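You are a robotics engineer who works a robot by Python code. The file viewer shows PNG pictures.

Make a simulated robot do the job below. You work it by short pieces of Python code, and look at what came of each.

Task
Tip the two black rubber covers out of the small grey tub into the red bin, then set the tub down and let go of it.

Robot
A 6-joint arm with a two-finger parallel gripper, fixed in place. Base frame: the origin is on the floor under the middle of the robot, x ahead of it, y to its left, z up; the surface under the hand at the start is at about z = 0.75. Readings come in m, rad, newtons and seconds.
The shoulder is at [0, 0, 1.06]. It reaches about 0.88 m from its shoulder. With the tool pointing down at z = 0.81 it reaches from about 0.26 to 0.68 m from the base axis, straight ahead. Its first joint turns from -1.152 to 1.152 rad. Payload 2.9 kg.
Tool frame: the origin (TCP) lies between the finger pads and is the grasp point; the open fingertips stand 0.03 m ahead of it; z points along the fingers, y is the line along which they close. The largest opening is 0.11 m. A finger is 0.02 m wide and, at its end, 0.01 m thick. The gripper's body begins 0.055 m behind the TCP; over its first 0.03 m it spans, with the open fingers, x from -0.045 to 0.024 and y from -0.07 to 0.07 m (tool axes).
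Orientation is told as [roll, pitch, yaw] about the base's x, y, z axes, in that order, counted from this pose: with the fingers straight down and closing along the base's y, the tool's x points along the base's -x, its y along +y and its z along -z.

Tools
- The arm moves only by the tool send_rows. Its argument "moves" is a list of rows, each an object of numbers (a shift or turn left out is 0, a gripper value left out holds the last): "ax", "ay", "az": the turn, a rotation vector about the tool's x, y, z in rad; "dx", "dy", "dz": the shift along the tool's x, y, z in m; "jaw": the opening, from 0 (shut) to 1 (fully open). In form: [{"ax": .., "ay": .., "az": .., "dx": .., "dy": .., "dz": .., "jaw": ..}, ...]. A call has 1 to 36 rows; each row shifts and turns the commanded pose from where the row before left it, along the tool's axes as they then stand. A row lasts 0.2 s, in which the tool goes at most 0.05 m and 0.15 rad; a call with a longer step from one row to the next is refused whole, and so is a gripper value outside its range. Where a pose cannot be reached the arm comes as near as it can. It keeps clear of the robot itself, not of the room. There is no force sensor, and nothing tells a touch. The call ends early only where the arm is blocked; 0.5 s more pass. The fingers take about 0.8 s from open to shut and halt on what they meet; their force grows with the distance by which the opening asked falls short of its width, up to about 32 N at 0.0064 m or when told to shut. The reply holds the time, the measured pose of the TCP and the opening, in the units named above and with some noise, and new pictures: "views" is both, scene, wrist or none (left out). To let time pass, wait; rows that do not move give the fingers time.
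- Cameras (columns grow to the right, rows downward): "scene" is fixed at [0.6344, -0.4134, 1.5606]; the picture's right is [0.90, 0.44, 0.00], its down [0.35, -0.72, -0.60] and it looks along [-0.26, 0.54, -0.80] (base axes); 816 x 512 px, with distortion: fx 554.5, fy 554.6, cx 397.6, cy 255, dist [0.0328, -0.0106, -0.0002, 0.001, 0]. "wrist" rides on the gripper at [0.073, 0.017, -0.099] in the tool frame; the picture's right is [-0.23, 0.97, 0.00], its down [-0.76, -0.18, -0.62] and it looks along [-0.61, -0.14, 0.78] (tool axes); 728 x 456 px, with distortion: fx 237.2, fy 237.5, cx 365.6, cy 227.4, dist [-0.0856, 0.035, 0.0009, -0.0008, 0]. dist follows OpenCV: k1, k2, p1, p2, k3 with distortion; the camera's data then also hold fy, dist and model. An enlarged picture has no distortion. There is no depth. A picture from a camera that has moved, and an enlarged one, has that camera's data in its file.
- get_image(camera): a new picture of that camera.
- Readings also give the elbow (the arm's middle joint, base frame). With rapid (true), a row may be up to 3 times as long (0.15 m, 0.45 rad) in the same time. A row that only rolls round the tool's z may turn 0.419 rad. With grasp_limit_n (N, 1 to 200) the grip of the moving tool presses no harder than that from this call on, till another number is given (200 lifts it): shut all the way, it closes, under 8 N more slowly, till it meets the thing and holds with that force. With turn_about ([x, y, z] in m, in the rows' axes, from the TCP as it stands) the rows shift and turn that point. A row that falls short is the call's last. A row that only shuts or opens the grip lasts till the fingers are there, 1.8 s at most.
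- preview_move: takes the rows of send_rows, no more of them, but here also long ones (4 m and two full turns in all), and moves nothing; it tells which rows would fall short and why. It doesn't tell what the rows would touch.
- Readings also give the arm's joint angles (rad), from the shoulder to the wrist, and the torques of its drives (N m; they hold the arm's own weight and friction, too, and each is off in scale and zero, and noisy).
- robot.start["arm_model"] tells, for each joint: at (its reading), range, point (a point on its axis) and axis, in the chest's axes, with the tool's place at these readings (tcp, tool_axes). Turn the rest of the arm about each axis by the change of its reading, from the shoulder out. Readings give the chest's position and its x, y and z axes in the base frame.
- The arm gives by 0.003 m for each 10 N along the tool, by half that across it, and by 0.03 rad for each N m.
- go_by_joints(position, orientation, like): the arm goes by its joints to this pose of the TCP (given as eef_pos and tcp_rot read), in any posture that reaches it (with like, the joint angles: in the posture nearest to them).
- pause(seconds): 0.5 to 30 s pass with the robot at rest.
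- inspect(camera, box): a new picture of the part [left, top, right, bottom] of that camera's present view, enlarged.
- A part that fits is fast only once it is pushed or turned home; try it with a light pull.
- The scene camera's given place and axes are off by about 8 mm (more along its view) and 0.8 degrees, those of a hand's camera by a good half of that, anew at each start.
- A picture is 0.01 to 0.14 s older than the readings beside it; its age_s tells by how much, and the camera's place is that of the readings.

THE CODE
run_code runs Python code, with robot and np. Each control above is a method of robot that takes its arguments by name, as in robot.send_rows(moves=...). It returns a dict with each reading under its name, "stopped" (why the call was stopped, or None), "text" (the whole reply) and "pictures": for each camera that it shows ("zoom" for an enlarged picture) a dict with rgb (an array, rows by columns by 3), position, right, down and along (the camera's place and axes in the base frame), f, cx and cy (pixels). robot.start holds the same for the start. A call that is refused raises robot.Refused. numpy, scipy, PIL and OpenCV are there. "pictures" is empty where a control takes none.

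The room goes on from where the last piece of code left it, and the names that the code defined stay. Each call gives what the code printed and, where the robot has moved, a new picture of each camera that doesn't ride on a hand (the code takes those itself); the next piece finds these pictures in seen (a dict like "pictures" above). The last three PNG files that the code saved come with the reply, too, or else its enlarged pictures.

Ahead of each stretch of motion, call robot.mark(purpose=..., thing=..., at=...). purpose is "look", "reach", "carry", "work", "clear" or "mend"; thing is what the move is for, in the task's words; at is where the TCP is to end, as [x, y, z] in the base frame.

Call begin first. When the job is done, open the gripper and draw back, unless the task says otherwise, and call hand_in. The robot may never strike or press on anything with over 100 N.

Request:
begin()

```text
The code runs in /workdir/runs/start0.
time: 0.0
eef_pos: [0.4233, 0.3056, 1.0765]
tcp_rot: [0.0, 0.001, 0.001]
width: 0.1098
joint angles: [-0.625, 0.555, 0.0, 1.363, 0.0, 1.223, 0.623]
joint torques: [-0.84, -11.8, 1.62, -5.59, -0.04, -0.1, 0.17]
elbow: [0.1747, 0.1261, 1.3576]
chest position: [-0.0005, -0.0003, 1.0601]
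chest axes: [[1.0, 0.0, 0.0], [0.0, 1.0, 0.0], [0.0, 0.0, 1.0]]
at 0 s; pictures: scene
```

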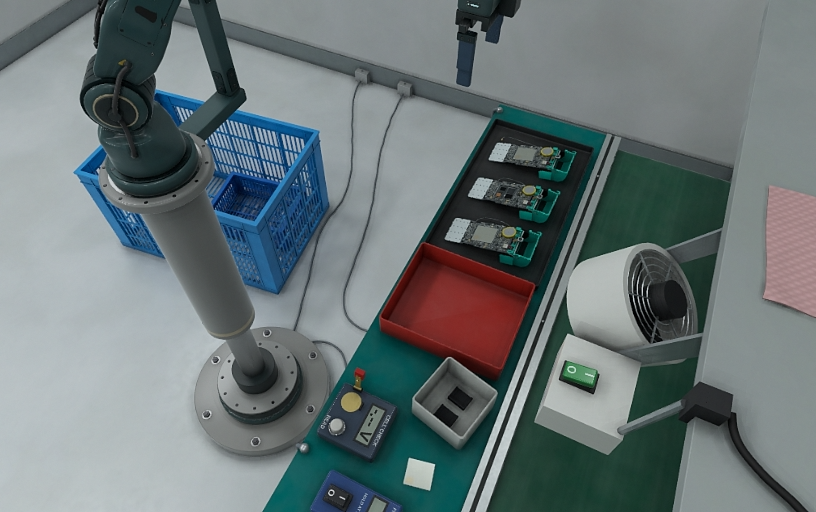

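```python
print(robot.start.keys())
print(robot.start['arm_model'])
print(robot.start['text'])
from PIL import Image
r=robot.get_image(camera='wrist'); w0=r['pictures']['wrist']
print({k:v for k,v in w0.items() if k!='rgb'})
Image.fromarray(w0['rgb']).resize((1456,912),Image.LANCZOS).save('w0.png')
r=robot.inspect(camera='scene',box=[390,335,520,465]); z1=r['pictures']['zoom']
print({k:v for k,v in z1.items() if k!='rgb'}, z1['rgb'].shape)
Image.fromarray(z1['rgb']).save('z1.png')
r=robot.inspect(camera='scene',box=[300,220,640,512]); z2=r['pictures']['zoom']
print({k:v for k,v in z2.items() if k!='rgb'}, z2['rgb'].shape)
Image.fromarray(z2['rgb']).save('z2.png')
```

```text
dict_keys(['stopped', 'text', 'time', 'eef_pos', 'tcp_rot', 'width', 'joint angles', 'joint torques', 'elbow', 'chest position', 'chest axes', 'pictures', 'arm_model'])
{'at': [-0.62396, 0.55484, 0.0, 1.36275, 0.0, 1.224, 0.62396], 'range': [[-1.11701, 1.11701], [-1.46608, 2.05949], [0.0, 0.0], [0.03491, 2.56563], [-1.46608, 1.46608], [-2.00713, 2.00713], [-3.00197, 3.00197]], 'point': [[0.0, 0.0, -0.119], [0.0, 0.0, 0.0], [0.0471, 0.0339, 0.0936], [0.177, 0.1275, 0.2968], [0.3776, 0.2718, 0.2385], [0.4238, 0.3051, 0.2179], [0.4238, 0.3051, 0.1519]], 'axis': [[0.0, 0.0, -1.0], [-0.5843, 0.8115, 0.0], [0.0, 0.0, 0.0], [-0.5843, 0.8115, 0.0], [-0.2758, -0.1985, -0.9405], [-0.5843, 0.8115, 0.0], [0.0001, 0.0, -1.0]], 'slides': [False, False, False, False, False, False, False], 'tcp': [0.4238, 0.3051, 0.0169], 'tool_axes': [[-1.0, -0.0001, -0.0001], [-0.0001, 1.0, 0.0], [0.0001, 0.0, -1.0]]}
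time: 0.0
eef_pos: [0.4233, 0.3056, 1.0765]
tcp_rot: [0.0, 0.001, 0.001]
width: 0.1098
joint angles: [-0.625, 0.555, 0.0, 1.363, 0.0, 1.223, 0.623]
joint torques: [-0.84, -11.8, 1.62, -5.59, -0.04, -0.1, 0.17]
elbow: [0.1747, 0.1261, 1.3576]
chest position: [-0.0005, -0.0003, 1.0601]
chest axes: [[1.0, 0.0, 0.0], [0.0, 1.0, 0.0], [0.0, 0.0, 1.0]]
{'position': array([0.3507, 0.321 , 1.1764]), 'right': array([ 2.284e-01,  9.736e-01, -7.000e-04]), 'down': array([ 0.7611, -0.1781,  0.6237]), 'along': array([ 0.6072, -0.1429, -0.7816]), 'f': 237.2, 'cx': 365.6, 'cy': 227.4, 'fy': 237.5, 'dist': array([-0.0856,  0.035 ,  0.0009, -0.0008,  0.    ]), 'model': 'radial', 'age_s': 0.05}
{'position': array([ 0.6344, -0.4134,  1.5606]), 'right': array([0.8975, 0.441 , 0.    ]), 'down': array([ 0.3529, -0.7184, -0.5995]), 'along': array([-0.2643,  0.5381, -0.8004]), 'f': 2187.3, 'cx': 182.3, 'cy': -314.9, 'age_s': 0.039} (510, 816, 3)
{'position': array([ 0.6344, -0.4134,  1.5606]), 'right': array([0.8975, 0.441 , 0.    ]), 'down': array([ 0.3529, -0.7184, -0.5995]), 'along': array([-0.2643,  0.5381, -0.8004]), 'f': 974.3, 'cx': 282.2, 'cy': 61.3, 'age_s': 0.039} (510, 816, 3)
at 0 s; pictures: w0.png, z1.png, z2.png
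```

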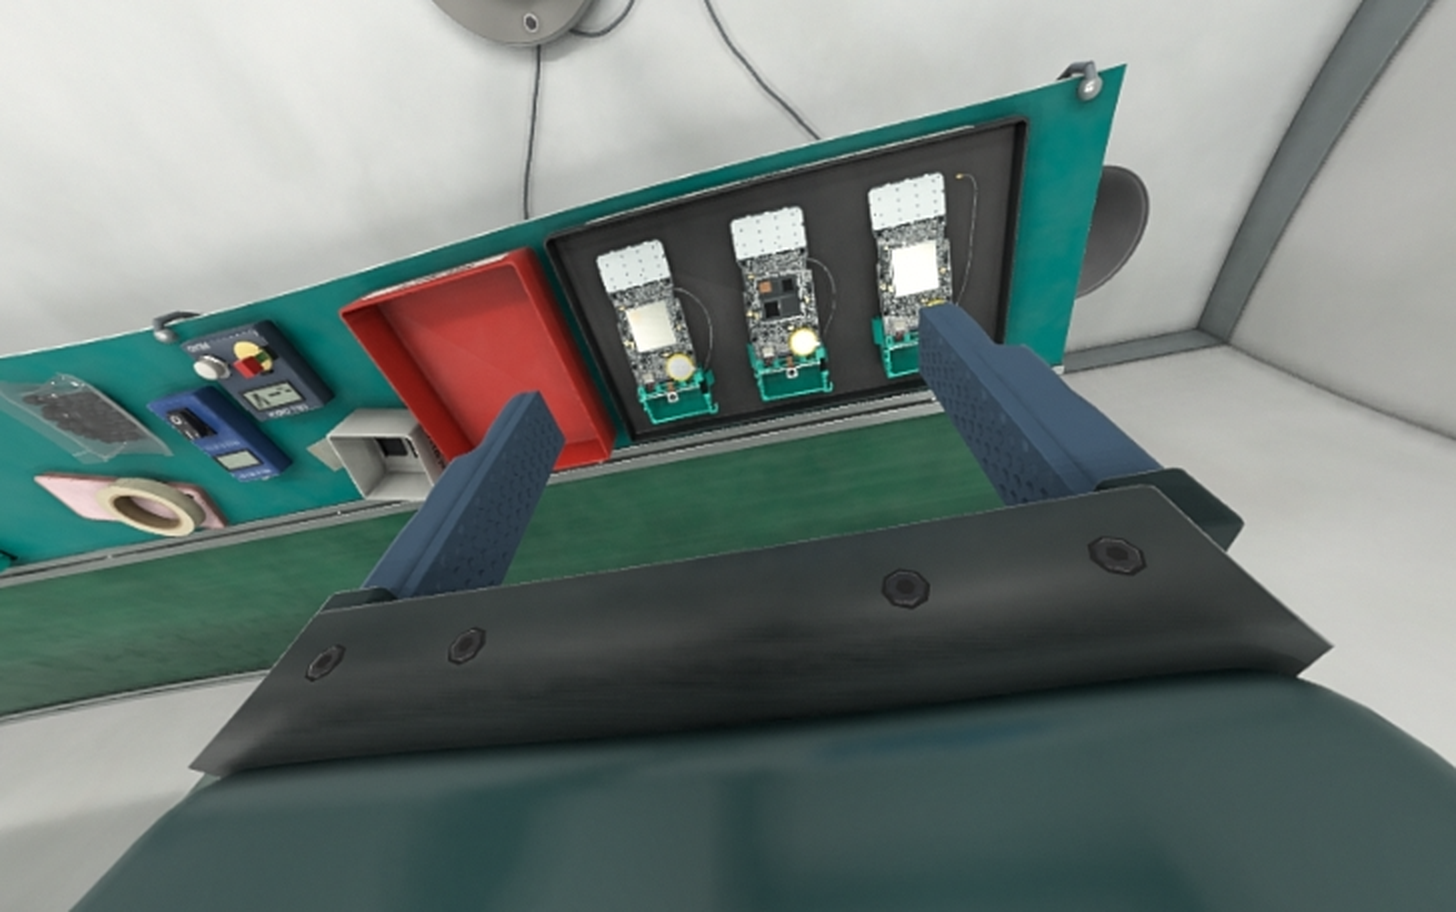

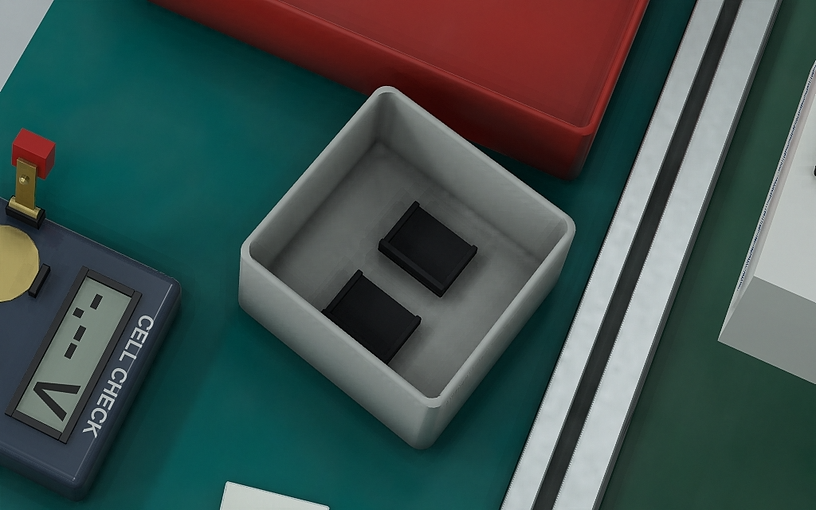

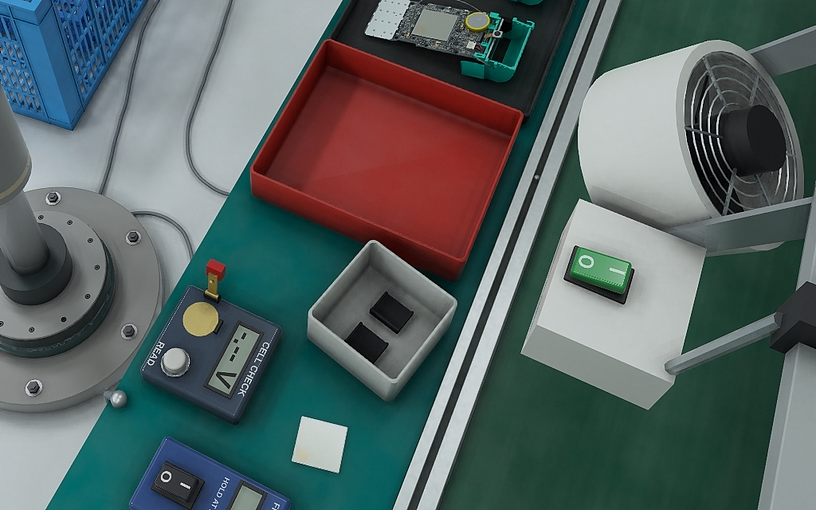

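```python
r=robot.inspect(camera='wrist',box=[150,110,320,270]); z3=r['pictures']['zoom']
print({k:v for k,v in z3.items() if k!='rgb'}, z3['rgb'].shape)
Image.fromarray(z3['rgb']).save('z3.png')
r=robot.inspect(camera='wrist',box=[145,185,245,265]); z4=r['pictures']['zoom']
print({k:v for k,v in z4.items() if k!='rgb'}, z4['rgb'].shape)
Image.fromarray(z4['rgb']).save('z4.png')
s0=robot.get_image(camera='scene')['pictures']['scene']
Image.fromarray(s0['rgb']).resize((1632,1024),Image.LANCZOS).save('s0.png')
```

```text
{'position': array([0.3507, 0.321 , 1.1764]), 'right': array([ 2.284e-01,  9.736e-01, -7.000e-04]), 'down': array([ 0.7611, -0.1781,  0.6237]), 'along': array([ 0.6072, -0.1429, -0.7816]), 'f': 638.6, 'cx': 731.4, 'cy': 333.5, 'age_s': 0.05} (453, 728, 3)
{'position': array([0.3507, 0.321 , 1.1764]), 'right': array([ 2.284e-01,  9.736e-01, -7.000e-04]), 'down': array([ 0.7611, -0.1781,  0.6237]), 'along': array([ 0.6072, -0.1429, -0.7816]), 'f': 1279.8, 'cx': 1321.2, 'cy': 241.4, 'age_s': 0.05} (453, 728, 3)
at 0 s; pictures: z3.png, z4.png, s0.png
```

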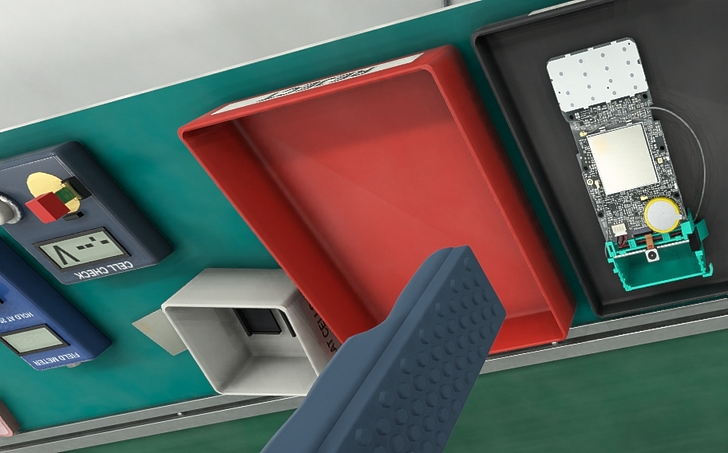

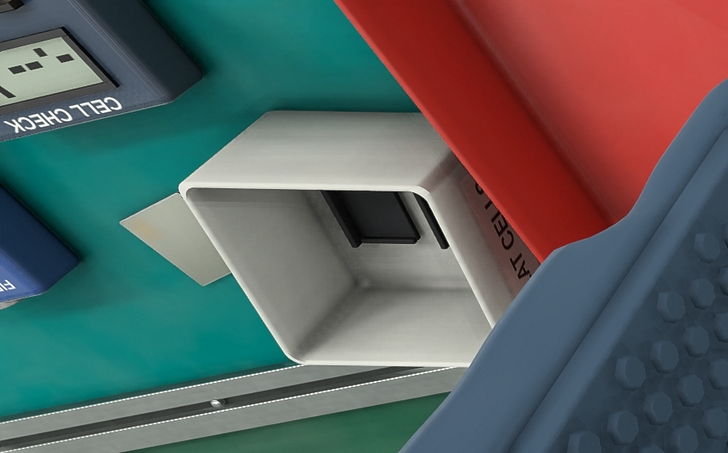

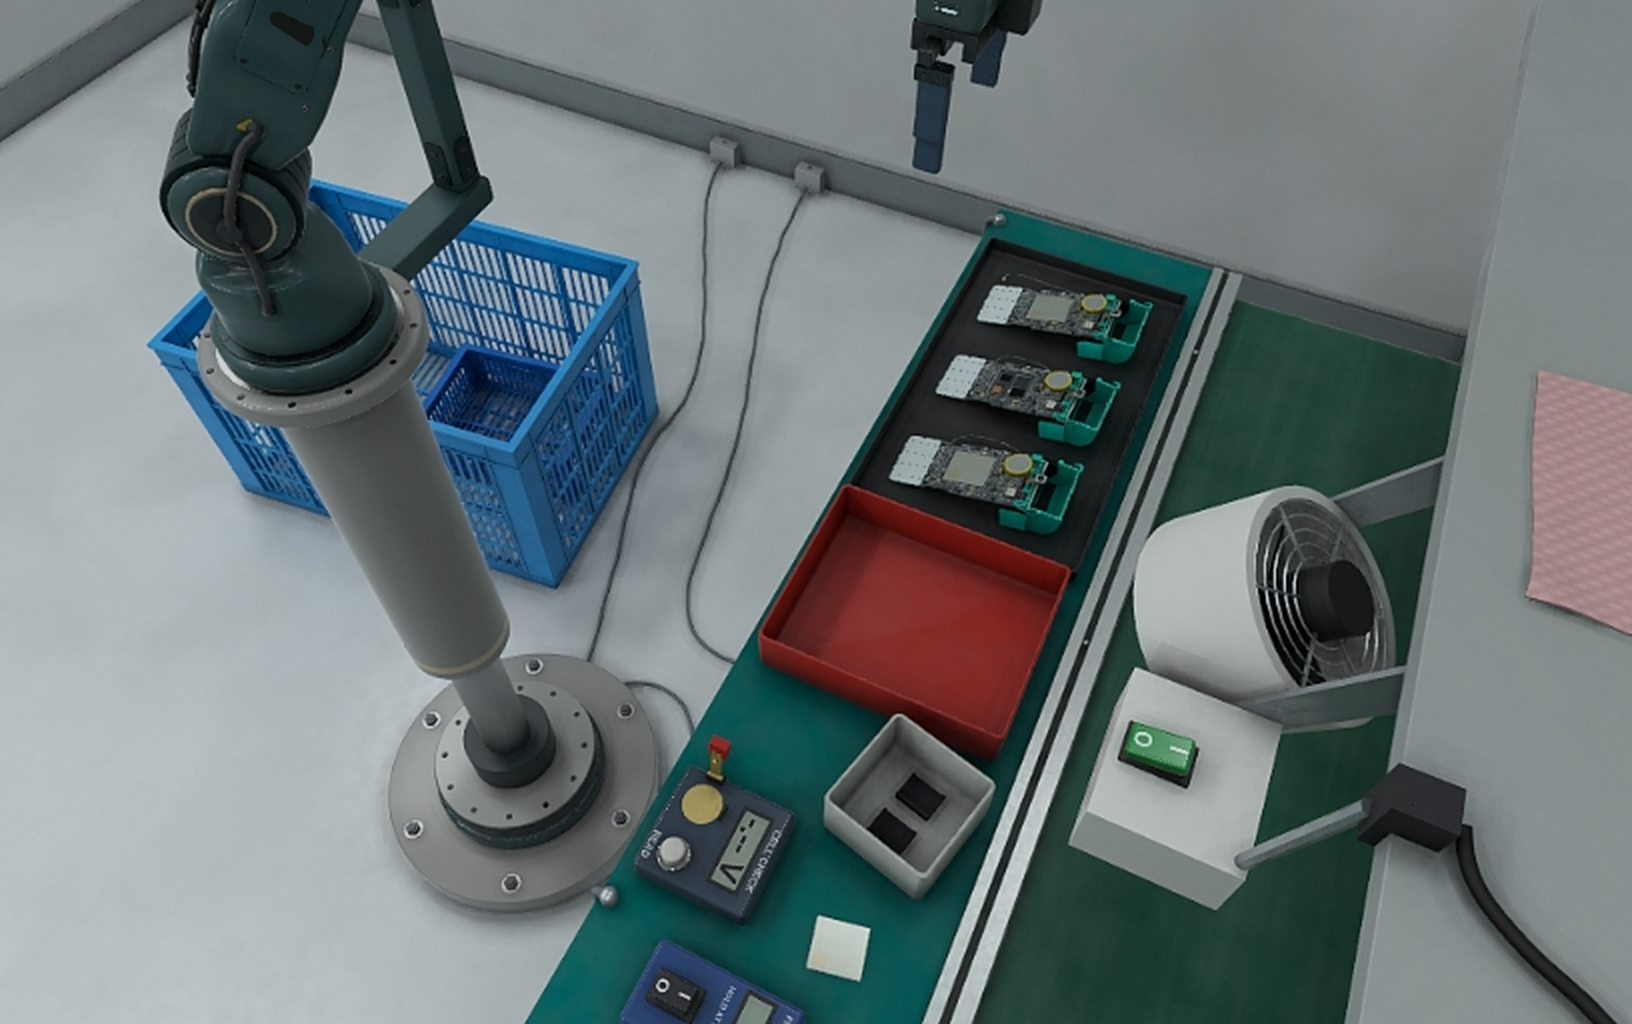

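```python
import cv2
from scipy.spatial.transform import Rotation as Rot
np.set_printoptions(precision=4,suppress=True)
def ray(c,u,v):
    fy=c.get('fy',c['f'])
    if c.get('dist') is not None:
        K=np.array([[c['f'],0,c['cx']],[0,fy,c['cy']],[0,0,1.]])
        x,y=cv2.undistortPoints(np.array([[[u,v]]],float),K,np.array(c['dist']))[0,0]
    else: x,y=(u-c['cx'])/c['f'],(v-c['cy'])/fy
    d=x*np.array(c['right'])+y*np.array(c['down'])+np.array(c['along'])
    return np.array(c['position']),d/np.linalg.norm(d)
def onz(c,u,v,z):
    o,d=ray(c,u,v); return o+d*(z-o[2])/d[2]
def tri(*obs):
    A=np.zeros((3,3));b=np.zeros(3);rs=[]
    for c,u,v in obs:
        o,d=ray(c,u,v);M=np.eye(3)-np.outer(d,d);A+=M;b+=M@o;rs.append((o,M))
    p=np.linalg.solve(A,b)
    return p,[round(float(np.linalg.norm(M@(p-o))),4) for o,M in rs]
def proj(c,P):
    P=np.atleast_2d(P)-np.array(c['position'])
    X=np.stack([P@c['right'],P@c['down'],P@c['along']],1)
    K=np.array([[c['f'],0,c['cx']],[0,c.get('fy',c['f']),c['cy']],[0,0,1.]])
    d=np.array(c['dist']) if c.get('dist') is not None else np.zeros(5)
    return cv2.projectPoints(X,np.zeros(3),np.zeros(3),K,d)[0][:,0]
print('tub rim -x-y',tri((z1,242,248),(z4,181,187)))
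print('tub rim -x+y',tri((z1,386,88),(z4,423,188)))
print('tub rim +x-y',tri((z1,433,405),(z4,294,362)))
print('tub bot -x-y',tri((z1,240,304),(z4,267,112)))
print('paper a',tri((z2,303,416),(z4,180,192)),tri((z2,292,461),(z4,120,222)),tri((z2,340,473),(z4,203,286)))
print('bin -x-y',tri((z2,251,171),(z3,180,131)))
print('bin -x+y',tri((z2,327,41),(z3,431,57)))
print('bin +x+y',tri((z2,523,112),(z3,566,339)))
for z in (0.79,0.8,0.81):
    print(z,[onz(z1,*p,z) for p in [(242,248),(386,88),(576,224),(433,405)]])
print([onz(z1,*p,0.75) for p in [(240,304),(423,448)]])
print([onz(z2,*p,0.75) for p in [(303,416),(292,461),(340,473),(348,428)]])
print([onz(z4,*p,0.75) for p in [(120,222),(203,286),(267,112)]])
```

```text
tub rim -x-y (array([ 0.5175, -0.1281,  0.8146]), [0.0005, 0.0005])
tub rim -x+y (array([ 0.5385, -0.0472,  0.8132]), [0.001, 0.001])
tub rim +x-y (array([ 0.5998, -0.1504,  0.8145]), [0.0008, 0.0008])
tub bot -x-y (array([ 0.5181, -0.1298,  0.7656]), [0.001, 0.001])
paper a (array([ 0.5424, -0.1907,  0.7659]), [0.001, 0.001]) (array([ 0.5495, -0.2256,  0.7662]), [0.001, 0.001]) (array([ 0.5863, -0.2176,  0.767 ]), [0.0016, 0.0016])
bin -x-y (array([ 0.4144, -0.0287,  0.8071]), [0.0001, 0.0001])
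bin -x+y (array([0.4121, 0.1363, 0.8046]), [0.0013, 0.0013])
bin +x+y (array([0.612 , 0.135 , 0.8119]), [0.0008, 0.0008])
0.79 [array([ 0.5141, -0.1186,  0.79  ]), array([ 0.5365, -0.0354,  0.79  ]), array([ 0.6216, -0.0554,  0.79  ]), array([ 0.5994, -0.1414,  0.79  ])]
0.8 [array([ 0.5157, -0.1224,  0.8   ]), array([ 0.5378, -0.0403,  0.8   ]), array([ 0.6217, -0.06  ,  0.8   ]), array([ 0.5999, -0.1449,  0.8   ])]
0.81 [array([ 0.5173, -0.1262,  0.81  ]), array([ 0.539 , -0.0452,  0.81  ]), array([ 0.6219, -0.0647,  0.81  ]), array([ 0.6003, -0.1484,  0.81  ])]
[array([ 0.5168, -0.1239,  0.75  ]), array([ 0.6003, -0.1436,  0.75  ])]
[array([ 0.5416, -0.1858,  0.75  ]), array([ 0.5488, -0.2214,  0.75  ]), array([ 0.5868, -0.2129,  0.75  ]), array([ 0.5784, -0.1784,  0.75  ])]
[array([ 0.5564, -0.2476,  0.75  ]), array([ 0.5945, -0.2405,  0.75  ]), array([ 0.5235, -0.1472,  0.75  ])]
at 0 s; pictures: none, as the robot has not moved
```

```python
from scipy.optimize import least_squares
AM=robot.start['arm_model']; CH=np.array([0,0,1.06])
at=np.array(AM['at']);PT=np.array(AM['point']);AX=np.array(AM['axis']);RG=np.array(AM['range'])
T0=np.array(AM['tcp']);R0=np.array(AM['tool_axes']).T
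idx=[0,1,3,4,5,6]
def fk(q,full=False):
    R=np.eye(3);t=np.zeros(3);pts=[]
    for i in idx:
        a=AX[i]/np.linalg.norm(AX[i]);pts.append(R@PT[i]+t+CH)
        Ri=Rot.from_rotvec(a*(q[i]-at[i])).as_matrix();ti=PT[i]-Ri@PT[i]
        t=R@ti+t;R=R@Ri
    out=(R@T0+t+CH,R@R0)
    return out+(np.array(pts),) if full else out
def ik(p,R,q0,bounded=True):
    def f(x):
        q=np.zeros(7);q[idx]=x;pp,RR=fk(q)
        return np.r_[pp-p,0.2*Rot.from_matrix(RR@R.T).as_rotvec()]
    x0=np.clip(np.array(q0)[idx],RG[idx,0]+1e-4,RG[idx,1]-1e-4)
    s=least_squares(f,x0,bounds=(RG[idx,0],RG[idx,1])) if bounded else least_squares(f,x0)
    q=np.zeros(7);q[idx]=s.x
    return q,np.linalg.norm(s.fun)
RD=np.diag([-1.,1,-1])
def Rof(rpy): return Rot.from_euler('xyz',rpy).as_matrix()@RD
print('cell top',tri((z2,281,322),(z4,172,100)),tri((z2,279,335),(z4,203,72)))
print('lever',tri((z2,216,267),(z3,45,205)))
print('cell',[onz(z2,*p,0.79) for p in [(192,285),(281,322),(236,420),(140,373)]])
print('field',tri((z2,293,503),(z3,93,357)),[onz(z2,*p,0.79) for p in [(166,437),(293,503)]])
print('bin',[onz(z2,*p,0.807) for p in [(251,171),(327,41),(523,112),(463,264)]])
def Rgr(psi,alpha,camup=True):
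    h=np.array([np.cos(psi),np.sin(psi),0]);up=np.array([0,0,1.])
    z=np.sin(alpha)*h-np.cos(alpha)*up;x=np.cos(alpha)*h+np.sin(alpha)*up
    if not camup:x=-x
    return np.stack([x,np.cross(z,x),z],1)
d=np.radians
for camup in (True,False):
    q=np.array([0.3,0.8,0,1.3,0,1,1.5 if camup else -1.5])
    print(camup)
    for p,ps,al in [((0.565,-0.11,0.80),76,50),((0.565,-0.11,0.80),76,60),((0.55,-0.08,0.88),76,40),((0.53,-0.02,0.9),80,0),((0.51,0.03,0.9),90,-40),((0.51,0.05,0.92),90,-70),((0.51,0.05,0.93),90,-90),((0.51,0.05,0.93),105,-90),((0.51,0.05,0.93),120,-90),((0.51,0.05,0.93),120,-100)]:
        q,e=ik(np.array(p),Rgr(d(ps),d(al),camup),q);print(p,ps,al,q.round(2),round(e,4))
r=robot.inspect(camera='scene',box=[420,0,560,100]); z5=r['pictures']['zoom']
```

```text
cell top (array([ 0.4965, -0.1356,  0.7873]), [0.0003, 0.0003]) (array([ 0.4965, -0.1391,  0.7667]), [0.0002, 0.0002])
lever (array([ 0.4334, -0.1296,  0.8219]), [0.0012, 0.0012])
cell [array([ 0.4156, -0.1404,  0.79  ]), array([ 0.4973, -0.1364,  0.79  ]), array([ 0.5009, -0.2227,  0.79  ]), array([ 0.4151, -0.224 ,  0.79  ])]
field (array([ 0.5634, -0.2573,  0.7853]), [0.0029, 0.0029]) [array([ 0.4587, -0.2577,  0.79  ]), array([ 0.5666, -0.2572,  0.79  ])]
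bin [array([ 0.4145, -0.0287,  0.807 ]), array([0.414, 0.135, 0.807]), array([0.6125, 0.1391, 0.807 ]), array([ 0.6146, -0.0302,  0.807 ])]
True
(0.565, -0.11, 0.8) 76 50 [ 0.55  1.39  0.    0.93 -1.21  0.68  2.14] 0.0
(0.565, -0.11, 0.8) 76 60 [ 0.59  1.55  0.    0.69 -1.47  0.61  2.34] 0.0011
(0.55, -0.08, 0.88) 76 40 [ 0.47  1.05  0.    1.31 -0.95  0.69  2.02] 0.0
(0.53, -0.02, 0.9) 80 0 [ 0.04  0.8   0.    1.53 -0.    0.81  1.71] 0.0
(0.51, 0.03, 0.9) 90 -40 [-0.4   0.96  0.    1.44  0.98  0.77  1.27] 0.0
(0.51, 0.05, 0.92) 90 -70 [-0.55  1.14  0.    1.32  1.47  0.61  1.07] 0.0275
(0.51, 0.05, 0.93) 90 -90 [-0.57  1.13  0.    1.49  1.47  0.43  1.16] 0.0787
(0.51, 0.05, 0.93) 105 -90 [-0.6   1.13  0.    1.57  1.47  0.27  1.18] 0.0501
(0.51, 0.05, 0.93) 120 -90 [-0.62  1.13  0.    1.7   1.47  0.09  1.27] 0.0272
(0.51, 0.05, 0.93) 120 -100 [-0.61  1.13  0.    1.73  1.47  0.03  1.29] 0.0599
False
(0.565, -0.11, 0.8) 76 50 [ 0.55  1.39  0.    0.93 -1.21  0.68 -1.  ] 0.0
(0.565, -0.11, 0.8) 76 60 [ 0.59  1.55  0.    0.69 -1.47  0.61 -0.8 ] 0.0011
(0.55, -0.08, 0.88) 76 40 [ 0.47  1.05  0.    1.31 -0.95  0.69 -1.12] 0.0
(0.53, -0.02, 0.9) 80 0 [ 0.04  0.8   0.    1.53 -0.    0.81 -1.43] 0.0
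(0.51, 0.03, 0.9) 90 -40 [-0.4   0.96  0.    1.44  0.98  0.77 -1.87] 0.0
(0.51, 0.05, 0.92) 90 -70 [-0.55  1.15  0.    1.32  1.47  0.61 -2.08] 0.0275
(0.51, 0.05, 0.93) 90 -90 [-0.57  1.13  0.    1.49  1.47  0.43 -1.98] 0.0787
(0.51, 0.05, 0.93) 105 -90 [-0.6   1.13  0.    1.57  1.47  0.27 -1.96] 0.0501
(0.51, 0.05, 0.93) 120 -90 [-0.62  1.13  0.    1.7   1.47  0.09 -1.88] 0.0272
(0.51, 0.05, 0.93) 120 -100 [-0.61  1.13  0.    1.73  1.47  0.03 -1.86] 0.0599
at 0 s; pictures: 008_zoom.png
```

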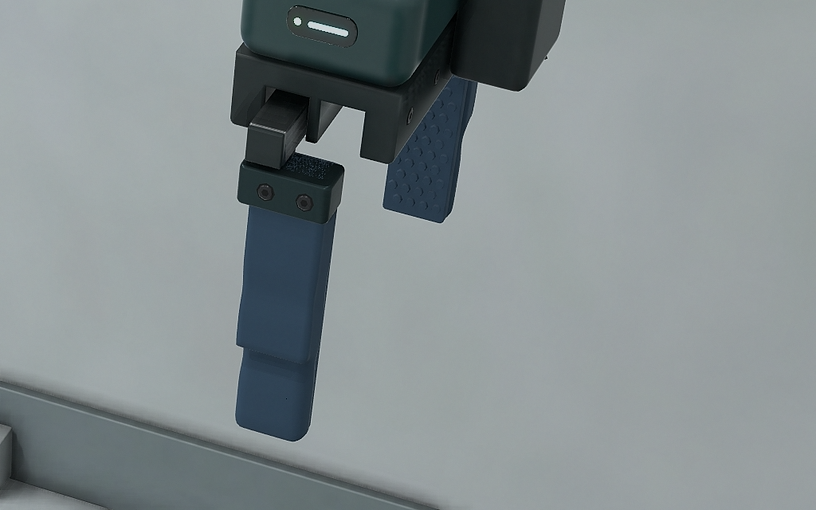

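```python
print('plan1')
for x in (0.47,0.5,0.53):
  for ps in (55,65,76):
    q=np.array([-0.4,0.96,0,1.44,0.98,0.77,1.27]);best=None
    for be in range(50,100,2):
        q,e=ik(np.array([x,0.06,0.92]),Rgr(d(ps),-d(be)),q)
        if e>1e-4:break
        best=(be,q.round(2))
    print(x,ps,best)
print('plan3')
for al in (55,58,62,65,68,72):
    q,e=ik(np.array([0.566,-0.11,0.80]),Rgr(d(76),d(al)),[0.6,1.5,0,0.7,1.4,-0.6,-0.8],bounded=False);print(al,q.round(2),round(e,4))
print('plan2')
for ps in (140,150,165,180):
    q=np.array([-0.3,0.9,0,2.2,-0.5,-1,0.5])
    for be in (60,75,90,100):
        q,e=ik(np.array([0.48,0.06,0.88]),Rgr(d(ps),-d(be)),q);print(ps,be,q.round(2),round(e,4))
r=robot.inspect(camera='scene',box=[500,200,780,480]); z6=r['pictures']['zoom']
```

```text
plan1
0.47 55 None
0.47 65 None
0.47 76 (50, array([-0.5 ,  1.08,  0.  ,  1.25,  1.45,  0.97,  1.11]))
0.5 55 None
0.5 65 None
0.5 76 None
0.53 55 None
0.53 65 None
0.53 76 None
plan3
55 [ 0.37  1.65  0.    0.42  1.79  2.55 -0.6 ] 0.0
58 [ 0.38  1.67  0.    0.39  1.74  2.59 -0.58] 0.0
62 [ 0.39  1.71  0.    0.34  1.68 -3.64 -0.54] 0.0
65 [ 0.4   1.74  0.    0.28  1.64 -3.6  -0.51] 0.0
68 [ 0.41  1.8   0.    0.18  1.58 -3.56 -0.44] 0.0
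72 [ 0.42  1.85  0.    0.11  1.54 -3.5  -0.41] 0.0024
plan2
140 60 [-0.59  0.93  0.    2.06  1.   -0.16  1.29] 0.0
140 75 [-0.66  1.1   0.    2.02  1.3  -0.2   1.5 ] 0.0
140 90 [-0.68  1.21  0.    1.95  1.47 -0.18  1.57] 0.0217
140 100 [-0.68  1.21  0.    1.92  1.47 -0.16  1.55] 0.0561
150 60 [-0.56  0.9   0.    2.16  0.97 -0.38  1.24] 0.0
150 75 [-0.64  1.1   0.    2.14  1.33 -0.42  1.56] 0.0
150 90 [-0.66  1.19  0.    2.05  1.47 -0.36  1.63] 0.0286
150 100 [-0.66  1.2   0.    2.01  1.47 -0.32  1.6 ] 0.0616
165 60 [-0.47  0.88  0.    2.28  0.87 -0.71  1.07] 0.0
165 75 [-0.55  1.13  0.    2.27  1.46 -0.78  1.68] 0.0
165 90 [-0.59  1.15  0.    2.18  1.47 -0.67  1.64] 0.0444
165 100 [-0.6   1.16  0.    2.12  1.47 -0.61  1.62] 0.0753
180 60 [-0.28  0.83  0.    2.34  0.47 -1.01  0.55] 0.0
180 75 [-0.41  1.1   0.    2.33  1.47 -1.17  1.59] 0.0112
180 90 [-0.42  1.11  0.    2.26  1.47 -1.13  1.57] 0.0568
180 100 [-0.42  1.11  0.    2.21  1.47 -1.11  1.56] 0.0873
at 0 s; pictures: 009_zoom.png
```

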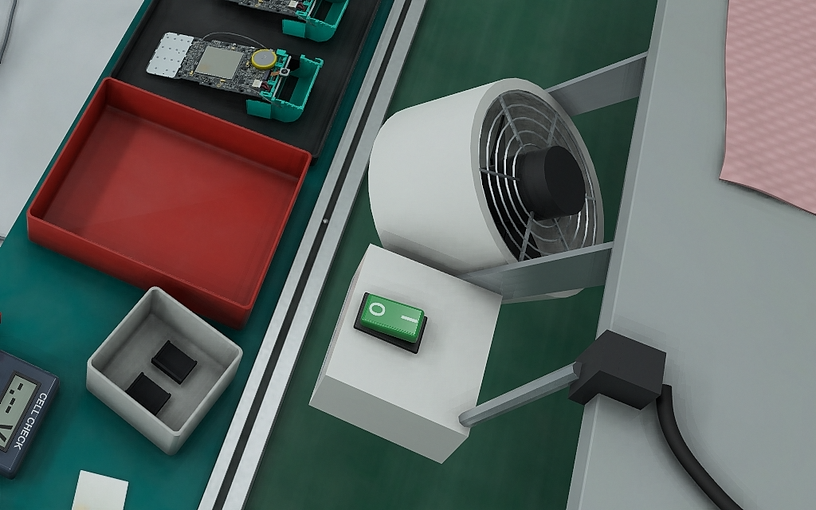

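```python
AL=d(56)
def pour_pose(lip_xy,psi,theta,clear=0.83):
    R=Rgr(psi,AL-theta); be=theta-AL
    lip_t=np.array([0.045,0,0.034])
    zc=clear+0.108*np.sin(be)-0.11*np.cos(be)
    l=R@lip_t
    z=max(zc,0.83-l[2])
    return np.array([lip_xy[0]-l[0],lip_xy[1]-l[1],z]),R
for lip in ((0.52,0.05),(0.55,0.04)):
  for ps in (120,135,150,165,180,200,220):
    q=np.array([-0.3,0.9,0,1.8,0.3,0,0.5]);s=''
    for th in (100,120,135,145,155):
        p,R=pour_pose(lip,d(ps),d(th));q,e=ik(p,R,q);s+=f' |{th}: z{p[2]:.2f} q5 {q[4]:.2f} q6 {q[5]:.2f} e{e:.3f}'
    print(lip,ps,s)
```

```text
(0.52, 0.05) 120  |100: z0.89 q5 0.82 q6 0.32 e0.000 |120: z0.89 q5 1.17 q6 0.23 e0.000 |135: z0.92 q5 1.44 q6 0.20 e0.000 |145: z0.94 q5 1.47 q6 0.14 e0.028 |155: z0.95 q5 1.47 q6 0.09 e0.062
(0.52, 0.05) 135  |100: z0.89 q5 0.71 q6 0.09 e0.000 |120: z0.89 q5 1.08 q6 -0.07 e0.000 |135: z0.92 q5 1.36 q6 -0.09 e0.000 |145: z0.94 q5 1.47 q6 -0.09 e0.014 |155: z0.95 q5 1.47 q6 -0.10 e0.049
(0.52, 0.05) 150  |100: z0.89 q5 0.57 q6 -0.14 e0.000 |120: z0.89 q5 1.01 q6 -0.40 e0.000 |135: z0.92 q5 1.36 q6 -0.42 e0.000 |145: z0.94 q5 1.47 q6 -0.38 e0.017 |155: z0.95 q5 1.47 q6 -0.35 e0.050
(0.52, 0.05) 165  |100: z0.89 q5 0.38 q6 -0.33 e0.000 |120: z0.89 q5 0.89 q6 -0.75 e0.000 |135: z0.92 q5 1.47 q6 -0.80 e0.001 |145: z0.94 q5 1.47 q6 -0.72 e0.031 |155: z0.95 q5 1.47 q6 -0.67 e0.061
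(0.52, 0.05) 180  |100: z0.89 q5 0.11 q6 -0.43 e0.000 |120: z0.89 q5 0.41 q6 -1.05 e0.000 |135: z0.92 q5 1.47 q6 -1.21 e0.011 |145: z0.94 q5 1.47 q6 -1.20 e0.040 |155: z0.95 q5 1.47 q6 -1.19 e0.069
(0.52, 0.05) 200  |100: z0.89 q5 -0.28 q6 -0.38 e0.000 |120: z0.89 q5 -0.78 q6 -0.88 e0.000 |135: z0.92 q5 -1.47 q6 -0.95 e0.006 |145: z0.94 q5 -1.47 q6 -0.89 e0.036 |155: z0.95 q5 -1.47 q6 -0.85 e0.065
(0.52, 0.05) 220  |100: z0.89 q5 -0.56 q6 -0.15 e0.000 |120: z0.89 q5 -1.00 q6 -0.42 e0.000 |135: z0.92 q5 -1.37 q6 -0.44 e0.000 |145: z0.94 q5 -1.47 q6 -0.40 e0.018 |155: z0.95 q5 -1.47 q6 -0.37 e0.050
(0.55, 0.04) 120  |100: z0.89 q5 0.82 q6 0.35 e0.000 |120: z0.89 q5 1.17 q6 0.22 e0.000 |135: z0.92 q5 1.43 q6 0.16 e0.000 |145: z0.94 q5 1.47 q6 0.09 e0.026 |155: z0.95 q5 1.47 q6 0.03 e0.059
(0.55, 0.04) 135  |100: z0.89 q5 0.69 q6 0.11 e0.000 |120: z0.89 q5 1.05 q6 -0.08 e0.000 |135: z0.92 q5 1.34 q6 -0.13 e0.000 |145: z0.94 q5 1.47 q6 -0.15 e0.010 |155: z0.95 q5 1.47 q6 -0.17 e0.044
(0.55, 0.04) 150  |100: z0.89 q5 0.54 q6 -0.10 e0.000 |120: z0.89 q5 0.95 q6 -0.41 e0.000 |135: z0.92 q5 1.31 q6 -0.47 e0.000 |145: z0.94 q5 1.47 q6 -0.45 e0.011 |155: z0.95 q5 1.47 q6 -0.43 e0.044
(0.55, 0.04) 165  |100: z0.89 q5 0.34 q6 -0.28 e0.000 |120: z0.89 q5 0.78 q6 -0.74 e0.000 |135: z0.92 q5 1.35 q6 -0.85 e0.000 |145: z0.94 q5 1.47 q6 -0.81 e0.021 |155: z0.95 q5 1.47 q6 -0.77 e0.052
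(0.55, 0.04) 180  |100: z0.89 q5 0.08 q6 -0.37 e0.000 |120: z0.89 q5 0.25 q6 -0.98 e0.000 |135: z0.92 q5 1.36 q6 -1.27 e0.000 |145: z0.94 q5 1.47 q6 -1.27 e0.028 |155: z0.95 q5 1.47 q6 -1.28 e0.057
(0.55, 0.04) 200  |100: z0.89 q5 -0.29 q6 -0.31 e0.000 |120: z0.89 q5 -0.71 q6 -0.81 e0.000 |135: z0.92 q5 -1.36 q6 -0.94 e0.000 |145: z0.94 q5 -1.47 q6 -0.90 e0.024 |155: z0.95 q5 -1.47 q6 -0.87 e0.054
(0.55, 0.04) 220  |100: z0.89 q5 -0.56 q6 -0.08 e0.000 |120: z0.89 q5 -0.97 q6 -0.37 e0.000 |135: z0.92 q5 -1.31 q6 -0.43 e0.000 |145: z0.94 q5 -1.47 q6 -0.42 e0.010 |155: z0.95 q5 -1.47 q6 -0.40 e0.043
at 0 s; pictures: none, as the robot has not moved
```

```python
print('screw',tri((z2,537,177),(z3,554,342)))
def rows_from(poses,start,jaw=None):
    p0,Rp=start;rows=[]
    for i,(p,R) in enumerate(poses):
        dp=Rp.T@(p-p0);rv=Rot.from_matrix(Rp.T@R).as_rotvec()
        r=dict(ax=float(rv[0]),ay=float(rv[1]),az=float(rv[2]),dx=float(dp[0]),dy=float(dp[1]),dz=float(dp[2]))
        if jaw is not None and jaw[i] is not None:r['jaw']=float(jaw[i])
        rows.append(r);p0,Rp=p,R
    return rows
def stats(rows):
    return len(rows),max(np.linalg.norm([r['dx'],r['dy'],r['dz']]) for r in rows),max(np.linalg.norm([r['ax'],r['ay'],r['az']]) for r in rows)
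def ease(n,a=0.25):
    t=(np.arange(n)+0.5)/n;v=np.minimum(1,np.minimum(t,1-t)/a);s=np.cumsum(v);return s/s[-1]
def bez(P,s):
    P=[np.array(p,float) for p in P]
    while len(P)>1:P=[a*(1-s)+b*s for a,b in zip(P[:-1],P[1:])]
    return P[0]
def slerp(Ra,Rb,s): return Ra@Rot.from_rotvec(s*Rot.from_matrix(Ra.T@Rb).as_rotvec()).as_matrix()
cmd=(np.array([0.4238,0.3051,1.0769]),RD.copy())
PS=d(75.5);H=np.array([np.cos(PS),np.sin(PS),0])
C=np.array([0.5695,-0.0985,0.80])
G=C-0.008*H;RG_=Rgr(PS,AL)
PRE=G-0.02*H+[0,0,0.085]
poses=[(bez([cmd[0],[0.47,0.1,1.05],PRE+[-0.015,0,0.09],PRE],s),slerp(cmd[1],RG_,s)) for s in ease(19)]
rows=rows_from(poses,cmd);print(stats(rows))
q=at.copy()
for p,R in poses:
    q,e=ik(p,R,q);print(p,q.round(2),round(e,4),fk(q,True)[2][4].round(3))
more=[(G,RG_),(G+[0,0,0.07],RG_)]+[pour_pose((0.535,0.035),d(ps),d(th)) for ps,th in ((110,56),(130,90),(140,120),(140,130),(140,135),(140,138),(140,141),(140,144))]
print(robot.preview_move(moves=rows_from(poses+more,cmd))['text'])
```

```text
screw (array([0.6445, 0.102 , 0.7684]), [0.0014, 0.0014])
(19, np.float64(0.04515133926367626), np.float64(0.140179160644739))
[0.4248 0.3006 1.0763] [-0.61  0.55  0.    1.37 -0.02  1.22  0.64] 0.0 [0.426 0.299 1.277]
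[0.428  0.2869 1.0744] [-0.57  0.54  0.    1.4  -0.09  1.2   0.7 ] 0.0 [0.432 0.282 1.275]
[0.4334 0.264  1.0709] [-0.49  0.53  0.    1.44 -0.2   1.18  0.79] 0.0 [0.442 0.252 1.271]
[0.4413 0.232  1.0654] [-0.39  0.52  0.    1.48 -0.32  1.15  0.88] 0.0 [0.455 0.21  1.265]
[0.452  0.191  1.0573] [-0.26  0.52  0.    1.51 -0.47  1.12  0.99] 0.0 [0.472 0.155 1.254]
[0.4636 0.1485 1.0475] [-0.13  0.55  0.    1.51 -0.61  1.09  1.1 ] 0.0 [0.488 0.098 1.241]
[0.4755 0.1072 1.0366] [-0.    0.6   0.    1.5  -0.74  1.07  1.2 ] 0.0 [0.502 0.042 1.225]
[0.4874 0.0677 1.0246] [ 0.11  0.66  0.    1.45 -0.88  1.06  1.32] 0.0 [ 0.514 -0.012  1.207]
[0.4991 0.0305 1.0115] [ 0.22  0.74  0.    1.39 -1.01  1.04  1.46] 0.0 [ 0.525 -0.064  1.187]
[ 0.5105 -0.004   0.9975] [ 0.31  0.83  0.    1.3  -1.15  1.02  1.61] 0.0 [ 0.532 -0.111  1.166]
[ 0.5213 -0.0352  0.9826] [ 0.38  0.93  0.    1.19 -1.28  1.    1.79] 0.0 [ 0.538 -0.155  1.143]
[ 0.5313 -0.0627  0.9668] [ 0.45  1.03  0.    1.06 -1.4   0.96  1.96] 0.0 [ 0.541 -0.194  1.119]
[ 0.5404 -0.0858  0.9503] [ 0.5   1.11  0.    0.97 -1.47  0.91  2.1 ] 0.0017 [ 0.539 -0.226  1.094]
[ 0.5484 -0.1041  0.9331] [ 0.54  1.17  0.    0.94 -1.47  0.84  2.17] 0.0045 [ 0.534 -0.25   1.069]
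[ 0.5547 -0.1166  0.9162] [ 0.57  1.23  0.    0.9  -1.47  0.78  2.25] 0.005 [ 0.529 -0.268  1.044]
[ 0.5587 -0.1227  0.9027] [ 0.59  1.27  0.    0.88 -1.47  0.74  2.31] 0.0036 [ 0.526 -0.279  1.024]
[ 0.561  -0.125   0.8929] [ 0.6   1.3   0.    0.86 -1.47  0.7   2.36] 0.0016 [ 0.523 -0.284  1.009]
[ 0.5621 -0.1256  0.887 ] [ 0.6   1.32  0.    0.85 -1.47  0.68  2.38] 0.0 [ 0.522 -0.287  1.   ]
[ 0.5625 -0.1256  0.885 ] [ 0.6   1.32  0.    0.86 -1.46  0.67  2.38] 0.0 [ 0.521 -0.287  0.997]
would fall short: row 14, 15, 16, 17, 29 (row 14: joint 4 at its end (1 is at the shoulder); short by 0.019 m and 0.087 rad; no clear posture reaches the last pose from here; it does with the tool turned by [0.122, 0.14, -0.192] rad about the base axes)
at 0 s; pictures: scene
```

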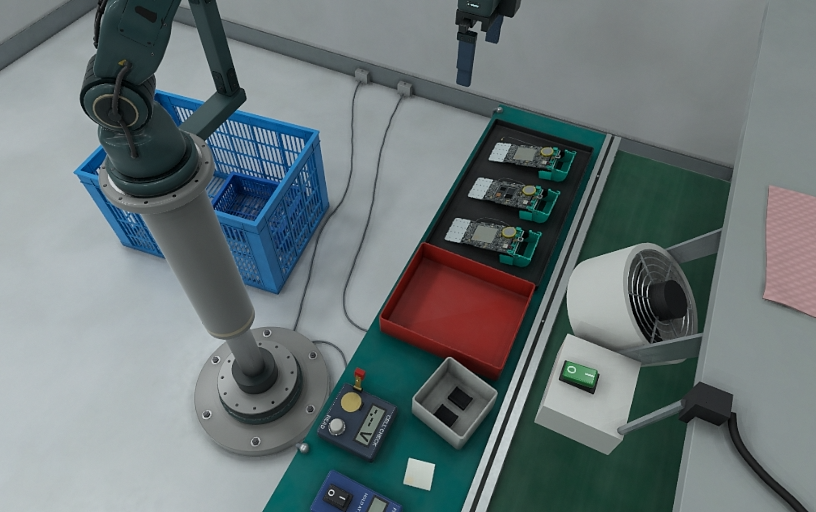

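```python
poses=[(bez([cmd[0],[0.47,0.1,1.05],PRE+[-0.015,0,0.09],PRE],s),Rgr(np.pi+(PS-np.pi)*s,d(51)*s**1.2)) for s in ease(19)]
rows=rows_from(poses,cmd);print(stats(rows))
q=at.copy();m=0
for p,R in poses:
    q,e=ik(p,R,q);m=max(m,abs(q[4]))
print(m,e)
pv=robot.preview_move(moves=rows)['text'];print(pv)
if 'fall short:' not in pv and m<1.43:
    robot.mark(purpose='reach',thing='small grey tub',at=[float(x) for x in PRE])
    r=robot.send_rows(moves=rows,views='wrist');print(r['text']);cmd=poses[-1]
    w1=robot.get_image(camera='wrist')['pictures']['wrist']
    Image.fromarray(w1['rgb']).resize((1456,912),Image.LANCZOS).save('w1.png')
    print(Rot.from_matrix(Rof(r['tcp_rot'])@cmd[1].T).as_rotvec(),np.array(r['eef_pos'])-cmd[0])
```

```text
(19, np.float64(0.04515133926367626), np.float64(0.14636524932491635))
1.4660799999999998 1.2084143508121414e-10
would fall short: row 12, 13 (row 12: joint 4 at its end (1 is at the shoulder); short by 0.012 m and 0.052 rad; another posture of the arm reaches the last pose)
at 0 s; pictures: scene
```

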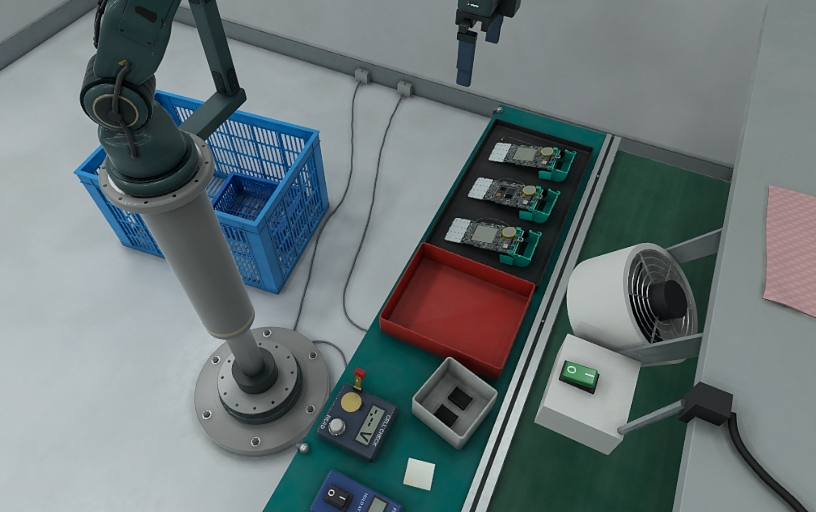

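```python
RP=Rgr(PS,d(50))
poses=[(bez([cmd[0],[0.47,0.1,1.04],PRE+[-0.015,0,0.08],PRE],s),slerp(cmd[1],RP,s)) for s in ease(19)]
rows=rows_from(poses,cmd);print(stats(rows))
q=at.copy();m=0
for p,R in poses:
    q,e=ik(p,R,q);m=max(m,abs(q[4]))
print(m,e)
pv=robot.preview_move(moves=rows)['text'];print(pv)
if 'would fall short: row' not in pv and m<1.43:
    robot.mark(purpose='reach',thing='small grey tub',at=[float(x) for x in PRE])
    r=robot.send_rows(moves=rows,views='wrist');print(r['text']);cmd=poses[-1]
    w1=robot.get_image(camera='wrist')['pictures']['wrist']
    Image.fromarray(w1['rgb']).resize((1456,912),Image.LANCZOS).save('w1.png')
    print(Rot.from_matrix(Rof(r['tcp_rot'])@cmd[1].T).as_rotvec(),np.array(r['eef_pos'])-cmd[0])
```

```text
(19, np.float64(0.045421008905077796), np.float64(0.13778223833646738))
1.3879542217713259 7.023090562645925e-14
every row is in reach
time: 4.1
eef_pos: [0.5618, -0.1241, 0.8855]
tcp_rot: [0.002, 0.877, -1.82]
width: 0.1098
joint angles: [0.581, 1.239, 0.0, 0.976, -1.319, 0.724, 2.279]
joint torques: [-0.77, -15.69, 1.53, -4.0, -1.02, -0.73, 0.15]
elbow: [0.2971, -0.1961, 1.1535]
joints allow a turn about the tool's z of: [0.698, -5.236]
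chest position: [-0.0005, -0.0003, 1.0601]
chest axes: [[1.0, 0.0, 0.0], [0.0, 1.0, 0.0], [0.0, 0.0, 1.0]]
[ 0.0039 -0.0023  0.0023] [-0.0007  0.0015  0.0005]
at 4 s; pictures: scene, w1.png
```

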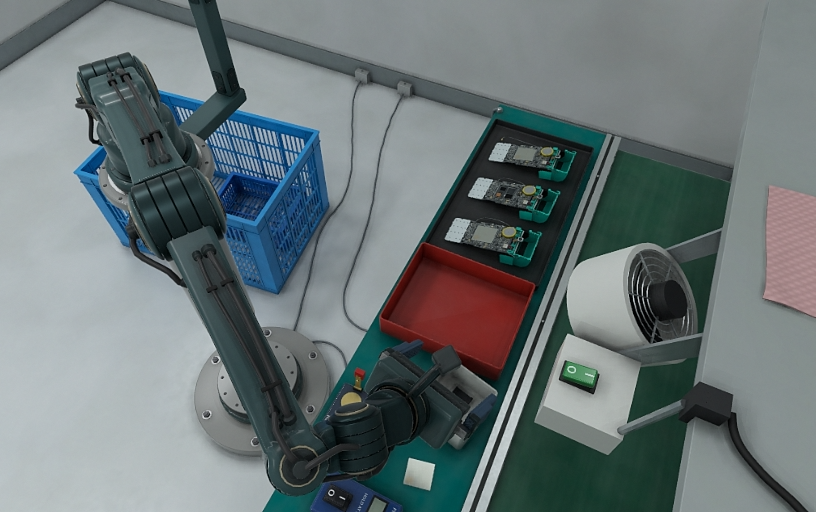

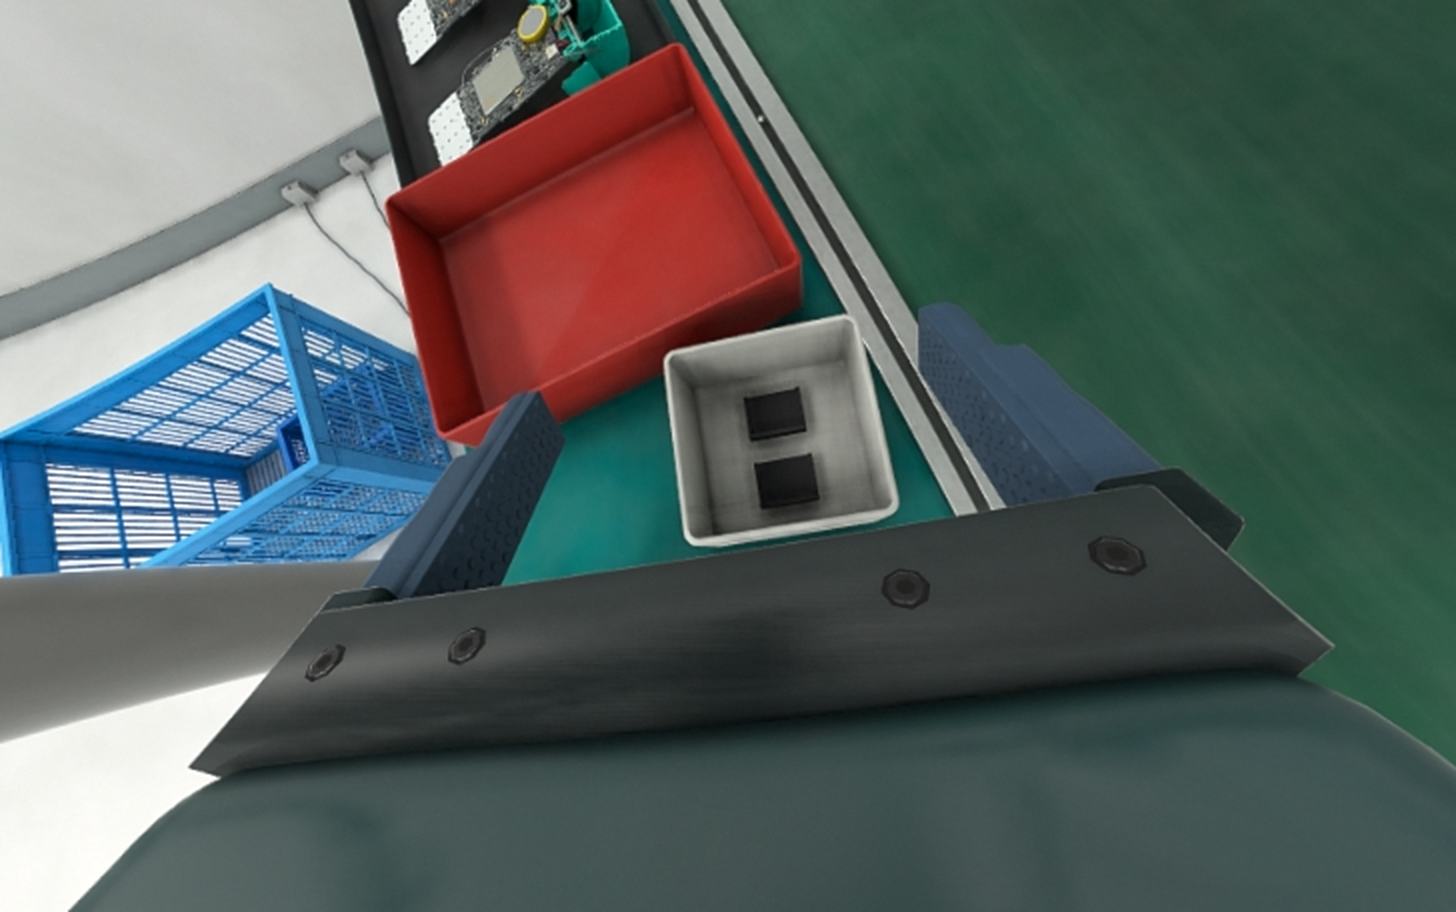

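```python
z7=robot.inspect(camera='wrist',box=[320,145,465,285])['pictures']['zoom'];Image.fromarray(z7['rgb']).save('z7.png')
z8=robot.inspect(camera='scene',box=[340,320,520,470])['pictures']['zoom'];Image.fromarray(z8['rgb']).save('z8.png')
print({k:v for k,v in z7.items() if k!='rgb'})
W=lambda u,v:(w1,(u+.5)/2-.5,(v+.5)/2-.5)
W0=lambda u,v:(w0,(u+.5)/2-.5,(v+.5)/2-.5)
print('-x-y',tri(W(688,544),(z4,181,187)),tri(W(688,544),(z1,242,248)))
print('-x+y',tri(W(666,354),(z4,423,188)),tri(W(666,354),(z1,386,88)))
print('+x-y',tri(W(897,514),(z4,294,362)),tri(W(897,514),(z1,433,405)))
print('+x+y',tri(W(853,316),(z1,576,224)))
print('screw',tri(W(760,119),(z3,554,342)),tri(W(760,119),(z2,537,177)))
print('bin',tri(W(387,201),(z3,431,57)),tri(W(681,44),(z3,566,339)),tri(W(440,437),(z3,180,131)))
# finger tips check
for nm,uv,y in (('L',(537,391),-0.055),('L2',(565,440),-0.055),('R',(919,310),0.055)):
    o,dd=ray(*W(*uv));Rm=Rof(r['tcp_rot']);o=Rm.T@(o-np.array(r['eef_pos']));dd=Rm.T@dd
    print(nm,o+dd*(0.03-o[2])/dd[2])
```

```text
{'position': array([ 0.5723, -0.1574,  1.0054]), 'right': array([ 0.9071, -0.3829, -0.1745]), 'down': array([-0.412 , -0.8922, -0.1845]), 'along': array([-0.085 ,  0.2393, -0.9673]), 'f': 751.8, 'cx': 275.5, 'cy': 267.6, 'age_s': 0.055}
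-x-y (array([ 0.5216, -0.1364,  0.8073]), [0.0014, 0.0014]) (array([ 0.5252, -0.1372,  0.8339]), [0.0044, 0.0044])
-x+y (array([ 0.543 , -0.0525,  0.8074]), [0.0026, 0.0026]) (array([0.5177, 0.0473, 0.6225]), [0.0025, 0.0025])
+x-y (array([ 0.6053, -0.1593,  0.8076]), [0.0015, 0.0015]) (array([ 0.6015, -0.1585,  0.8383]), [0.0001, 0.0001])
+x+y (array([ 0.6218, -0.0808,  0.835 ]), [0.0041, 0.0041])
screw (array([0.6513, 0.0966, 0.7592]), [0.0014, 0.0014]) (array([0.6499, 0.1057, 0.7569]), [0.0058, 0.0058])
bin (array([0.4148, 0.1343, 0.7986]), [0.0033, 0.0033]) (array([0.6207, 0.1289, 0.8007]), [0.0013, 0.0013]) (array([ 0.4164, -0.0334,  0.801 ]), [0.0014, 0.0014])
L [ 0.0121 -0.0597  0.03  ]
L2 [-0.0081 -0.0594  0.03  ]
R [0.0117 0.0591 0.03  ]
at 4 s; pictures: z7.png, z8.png
```

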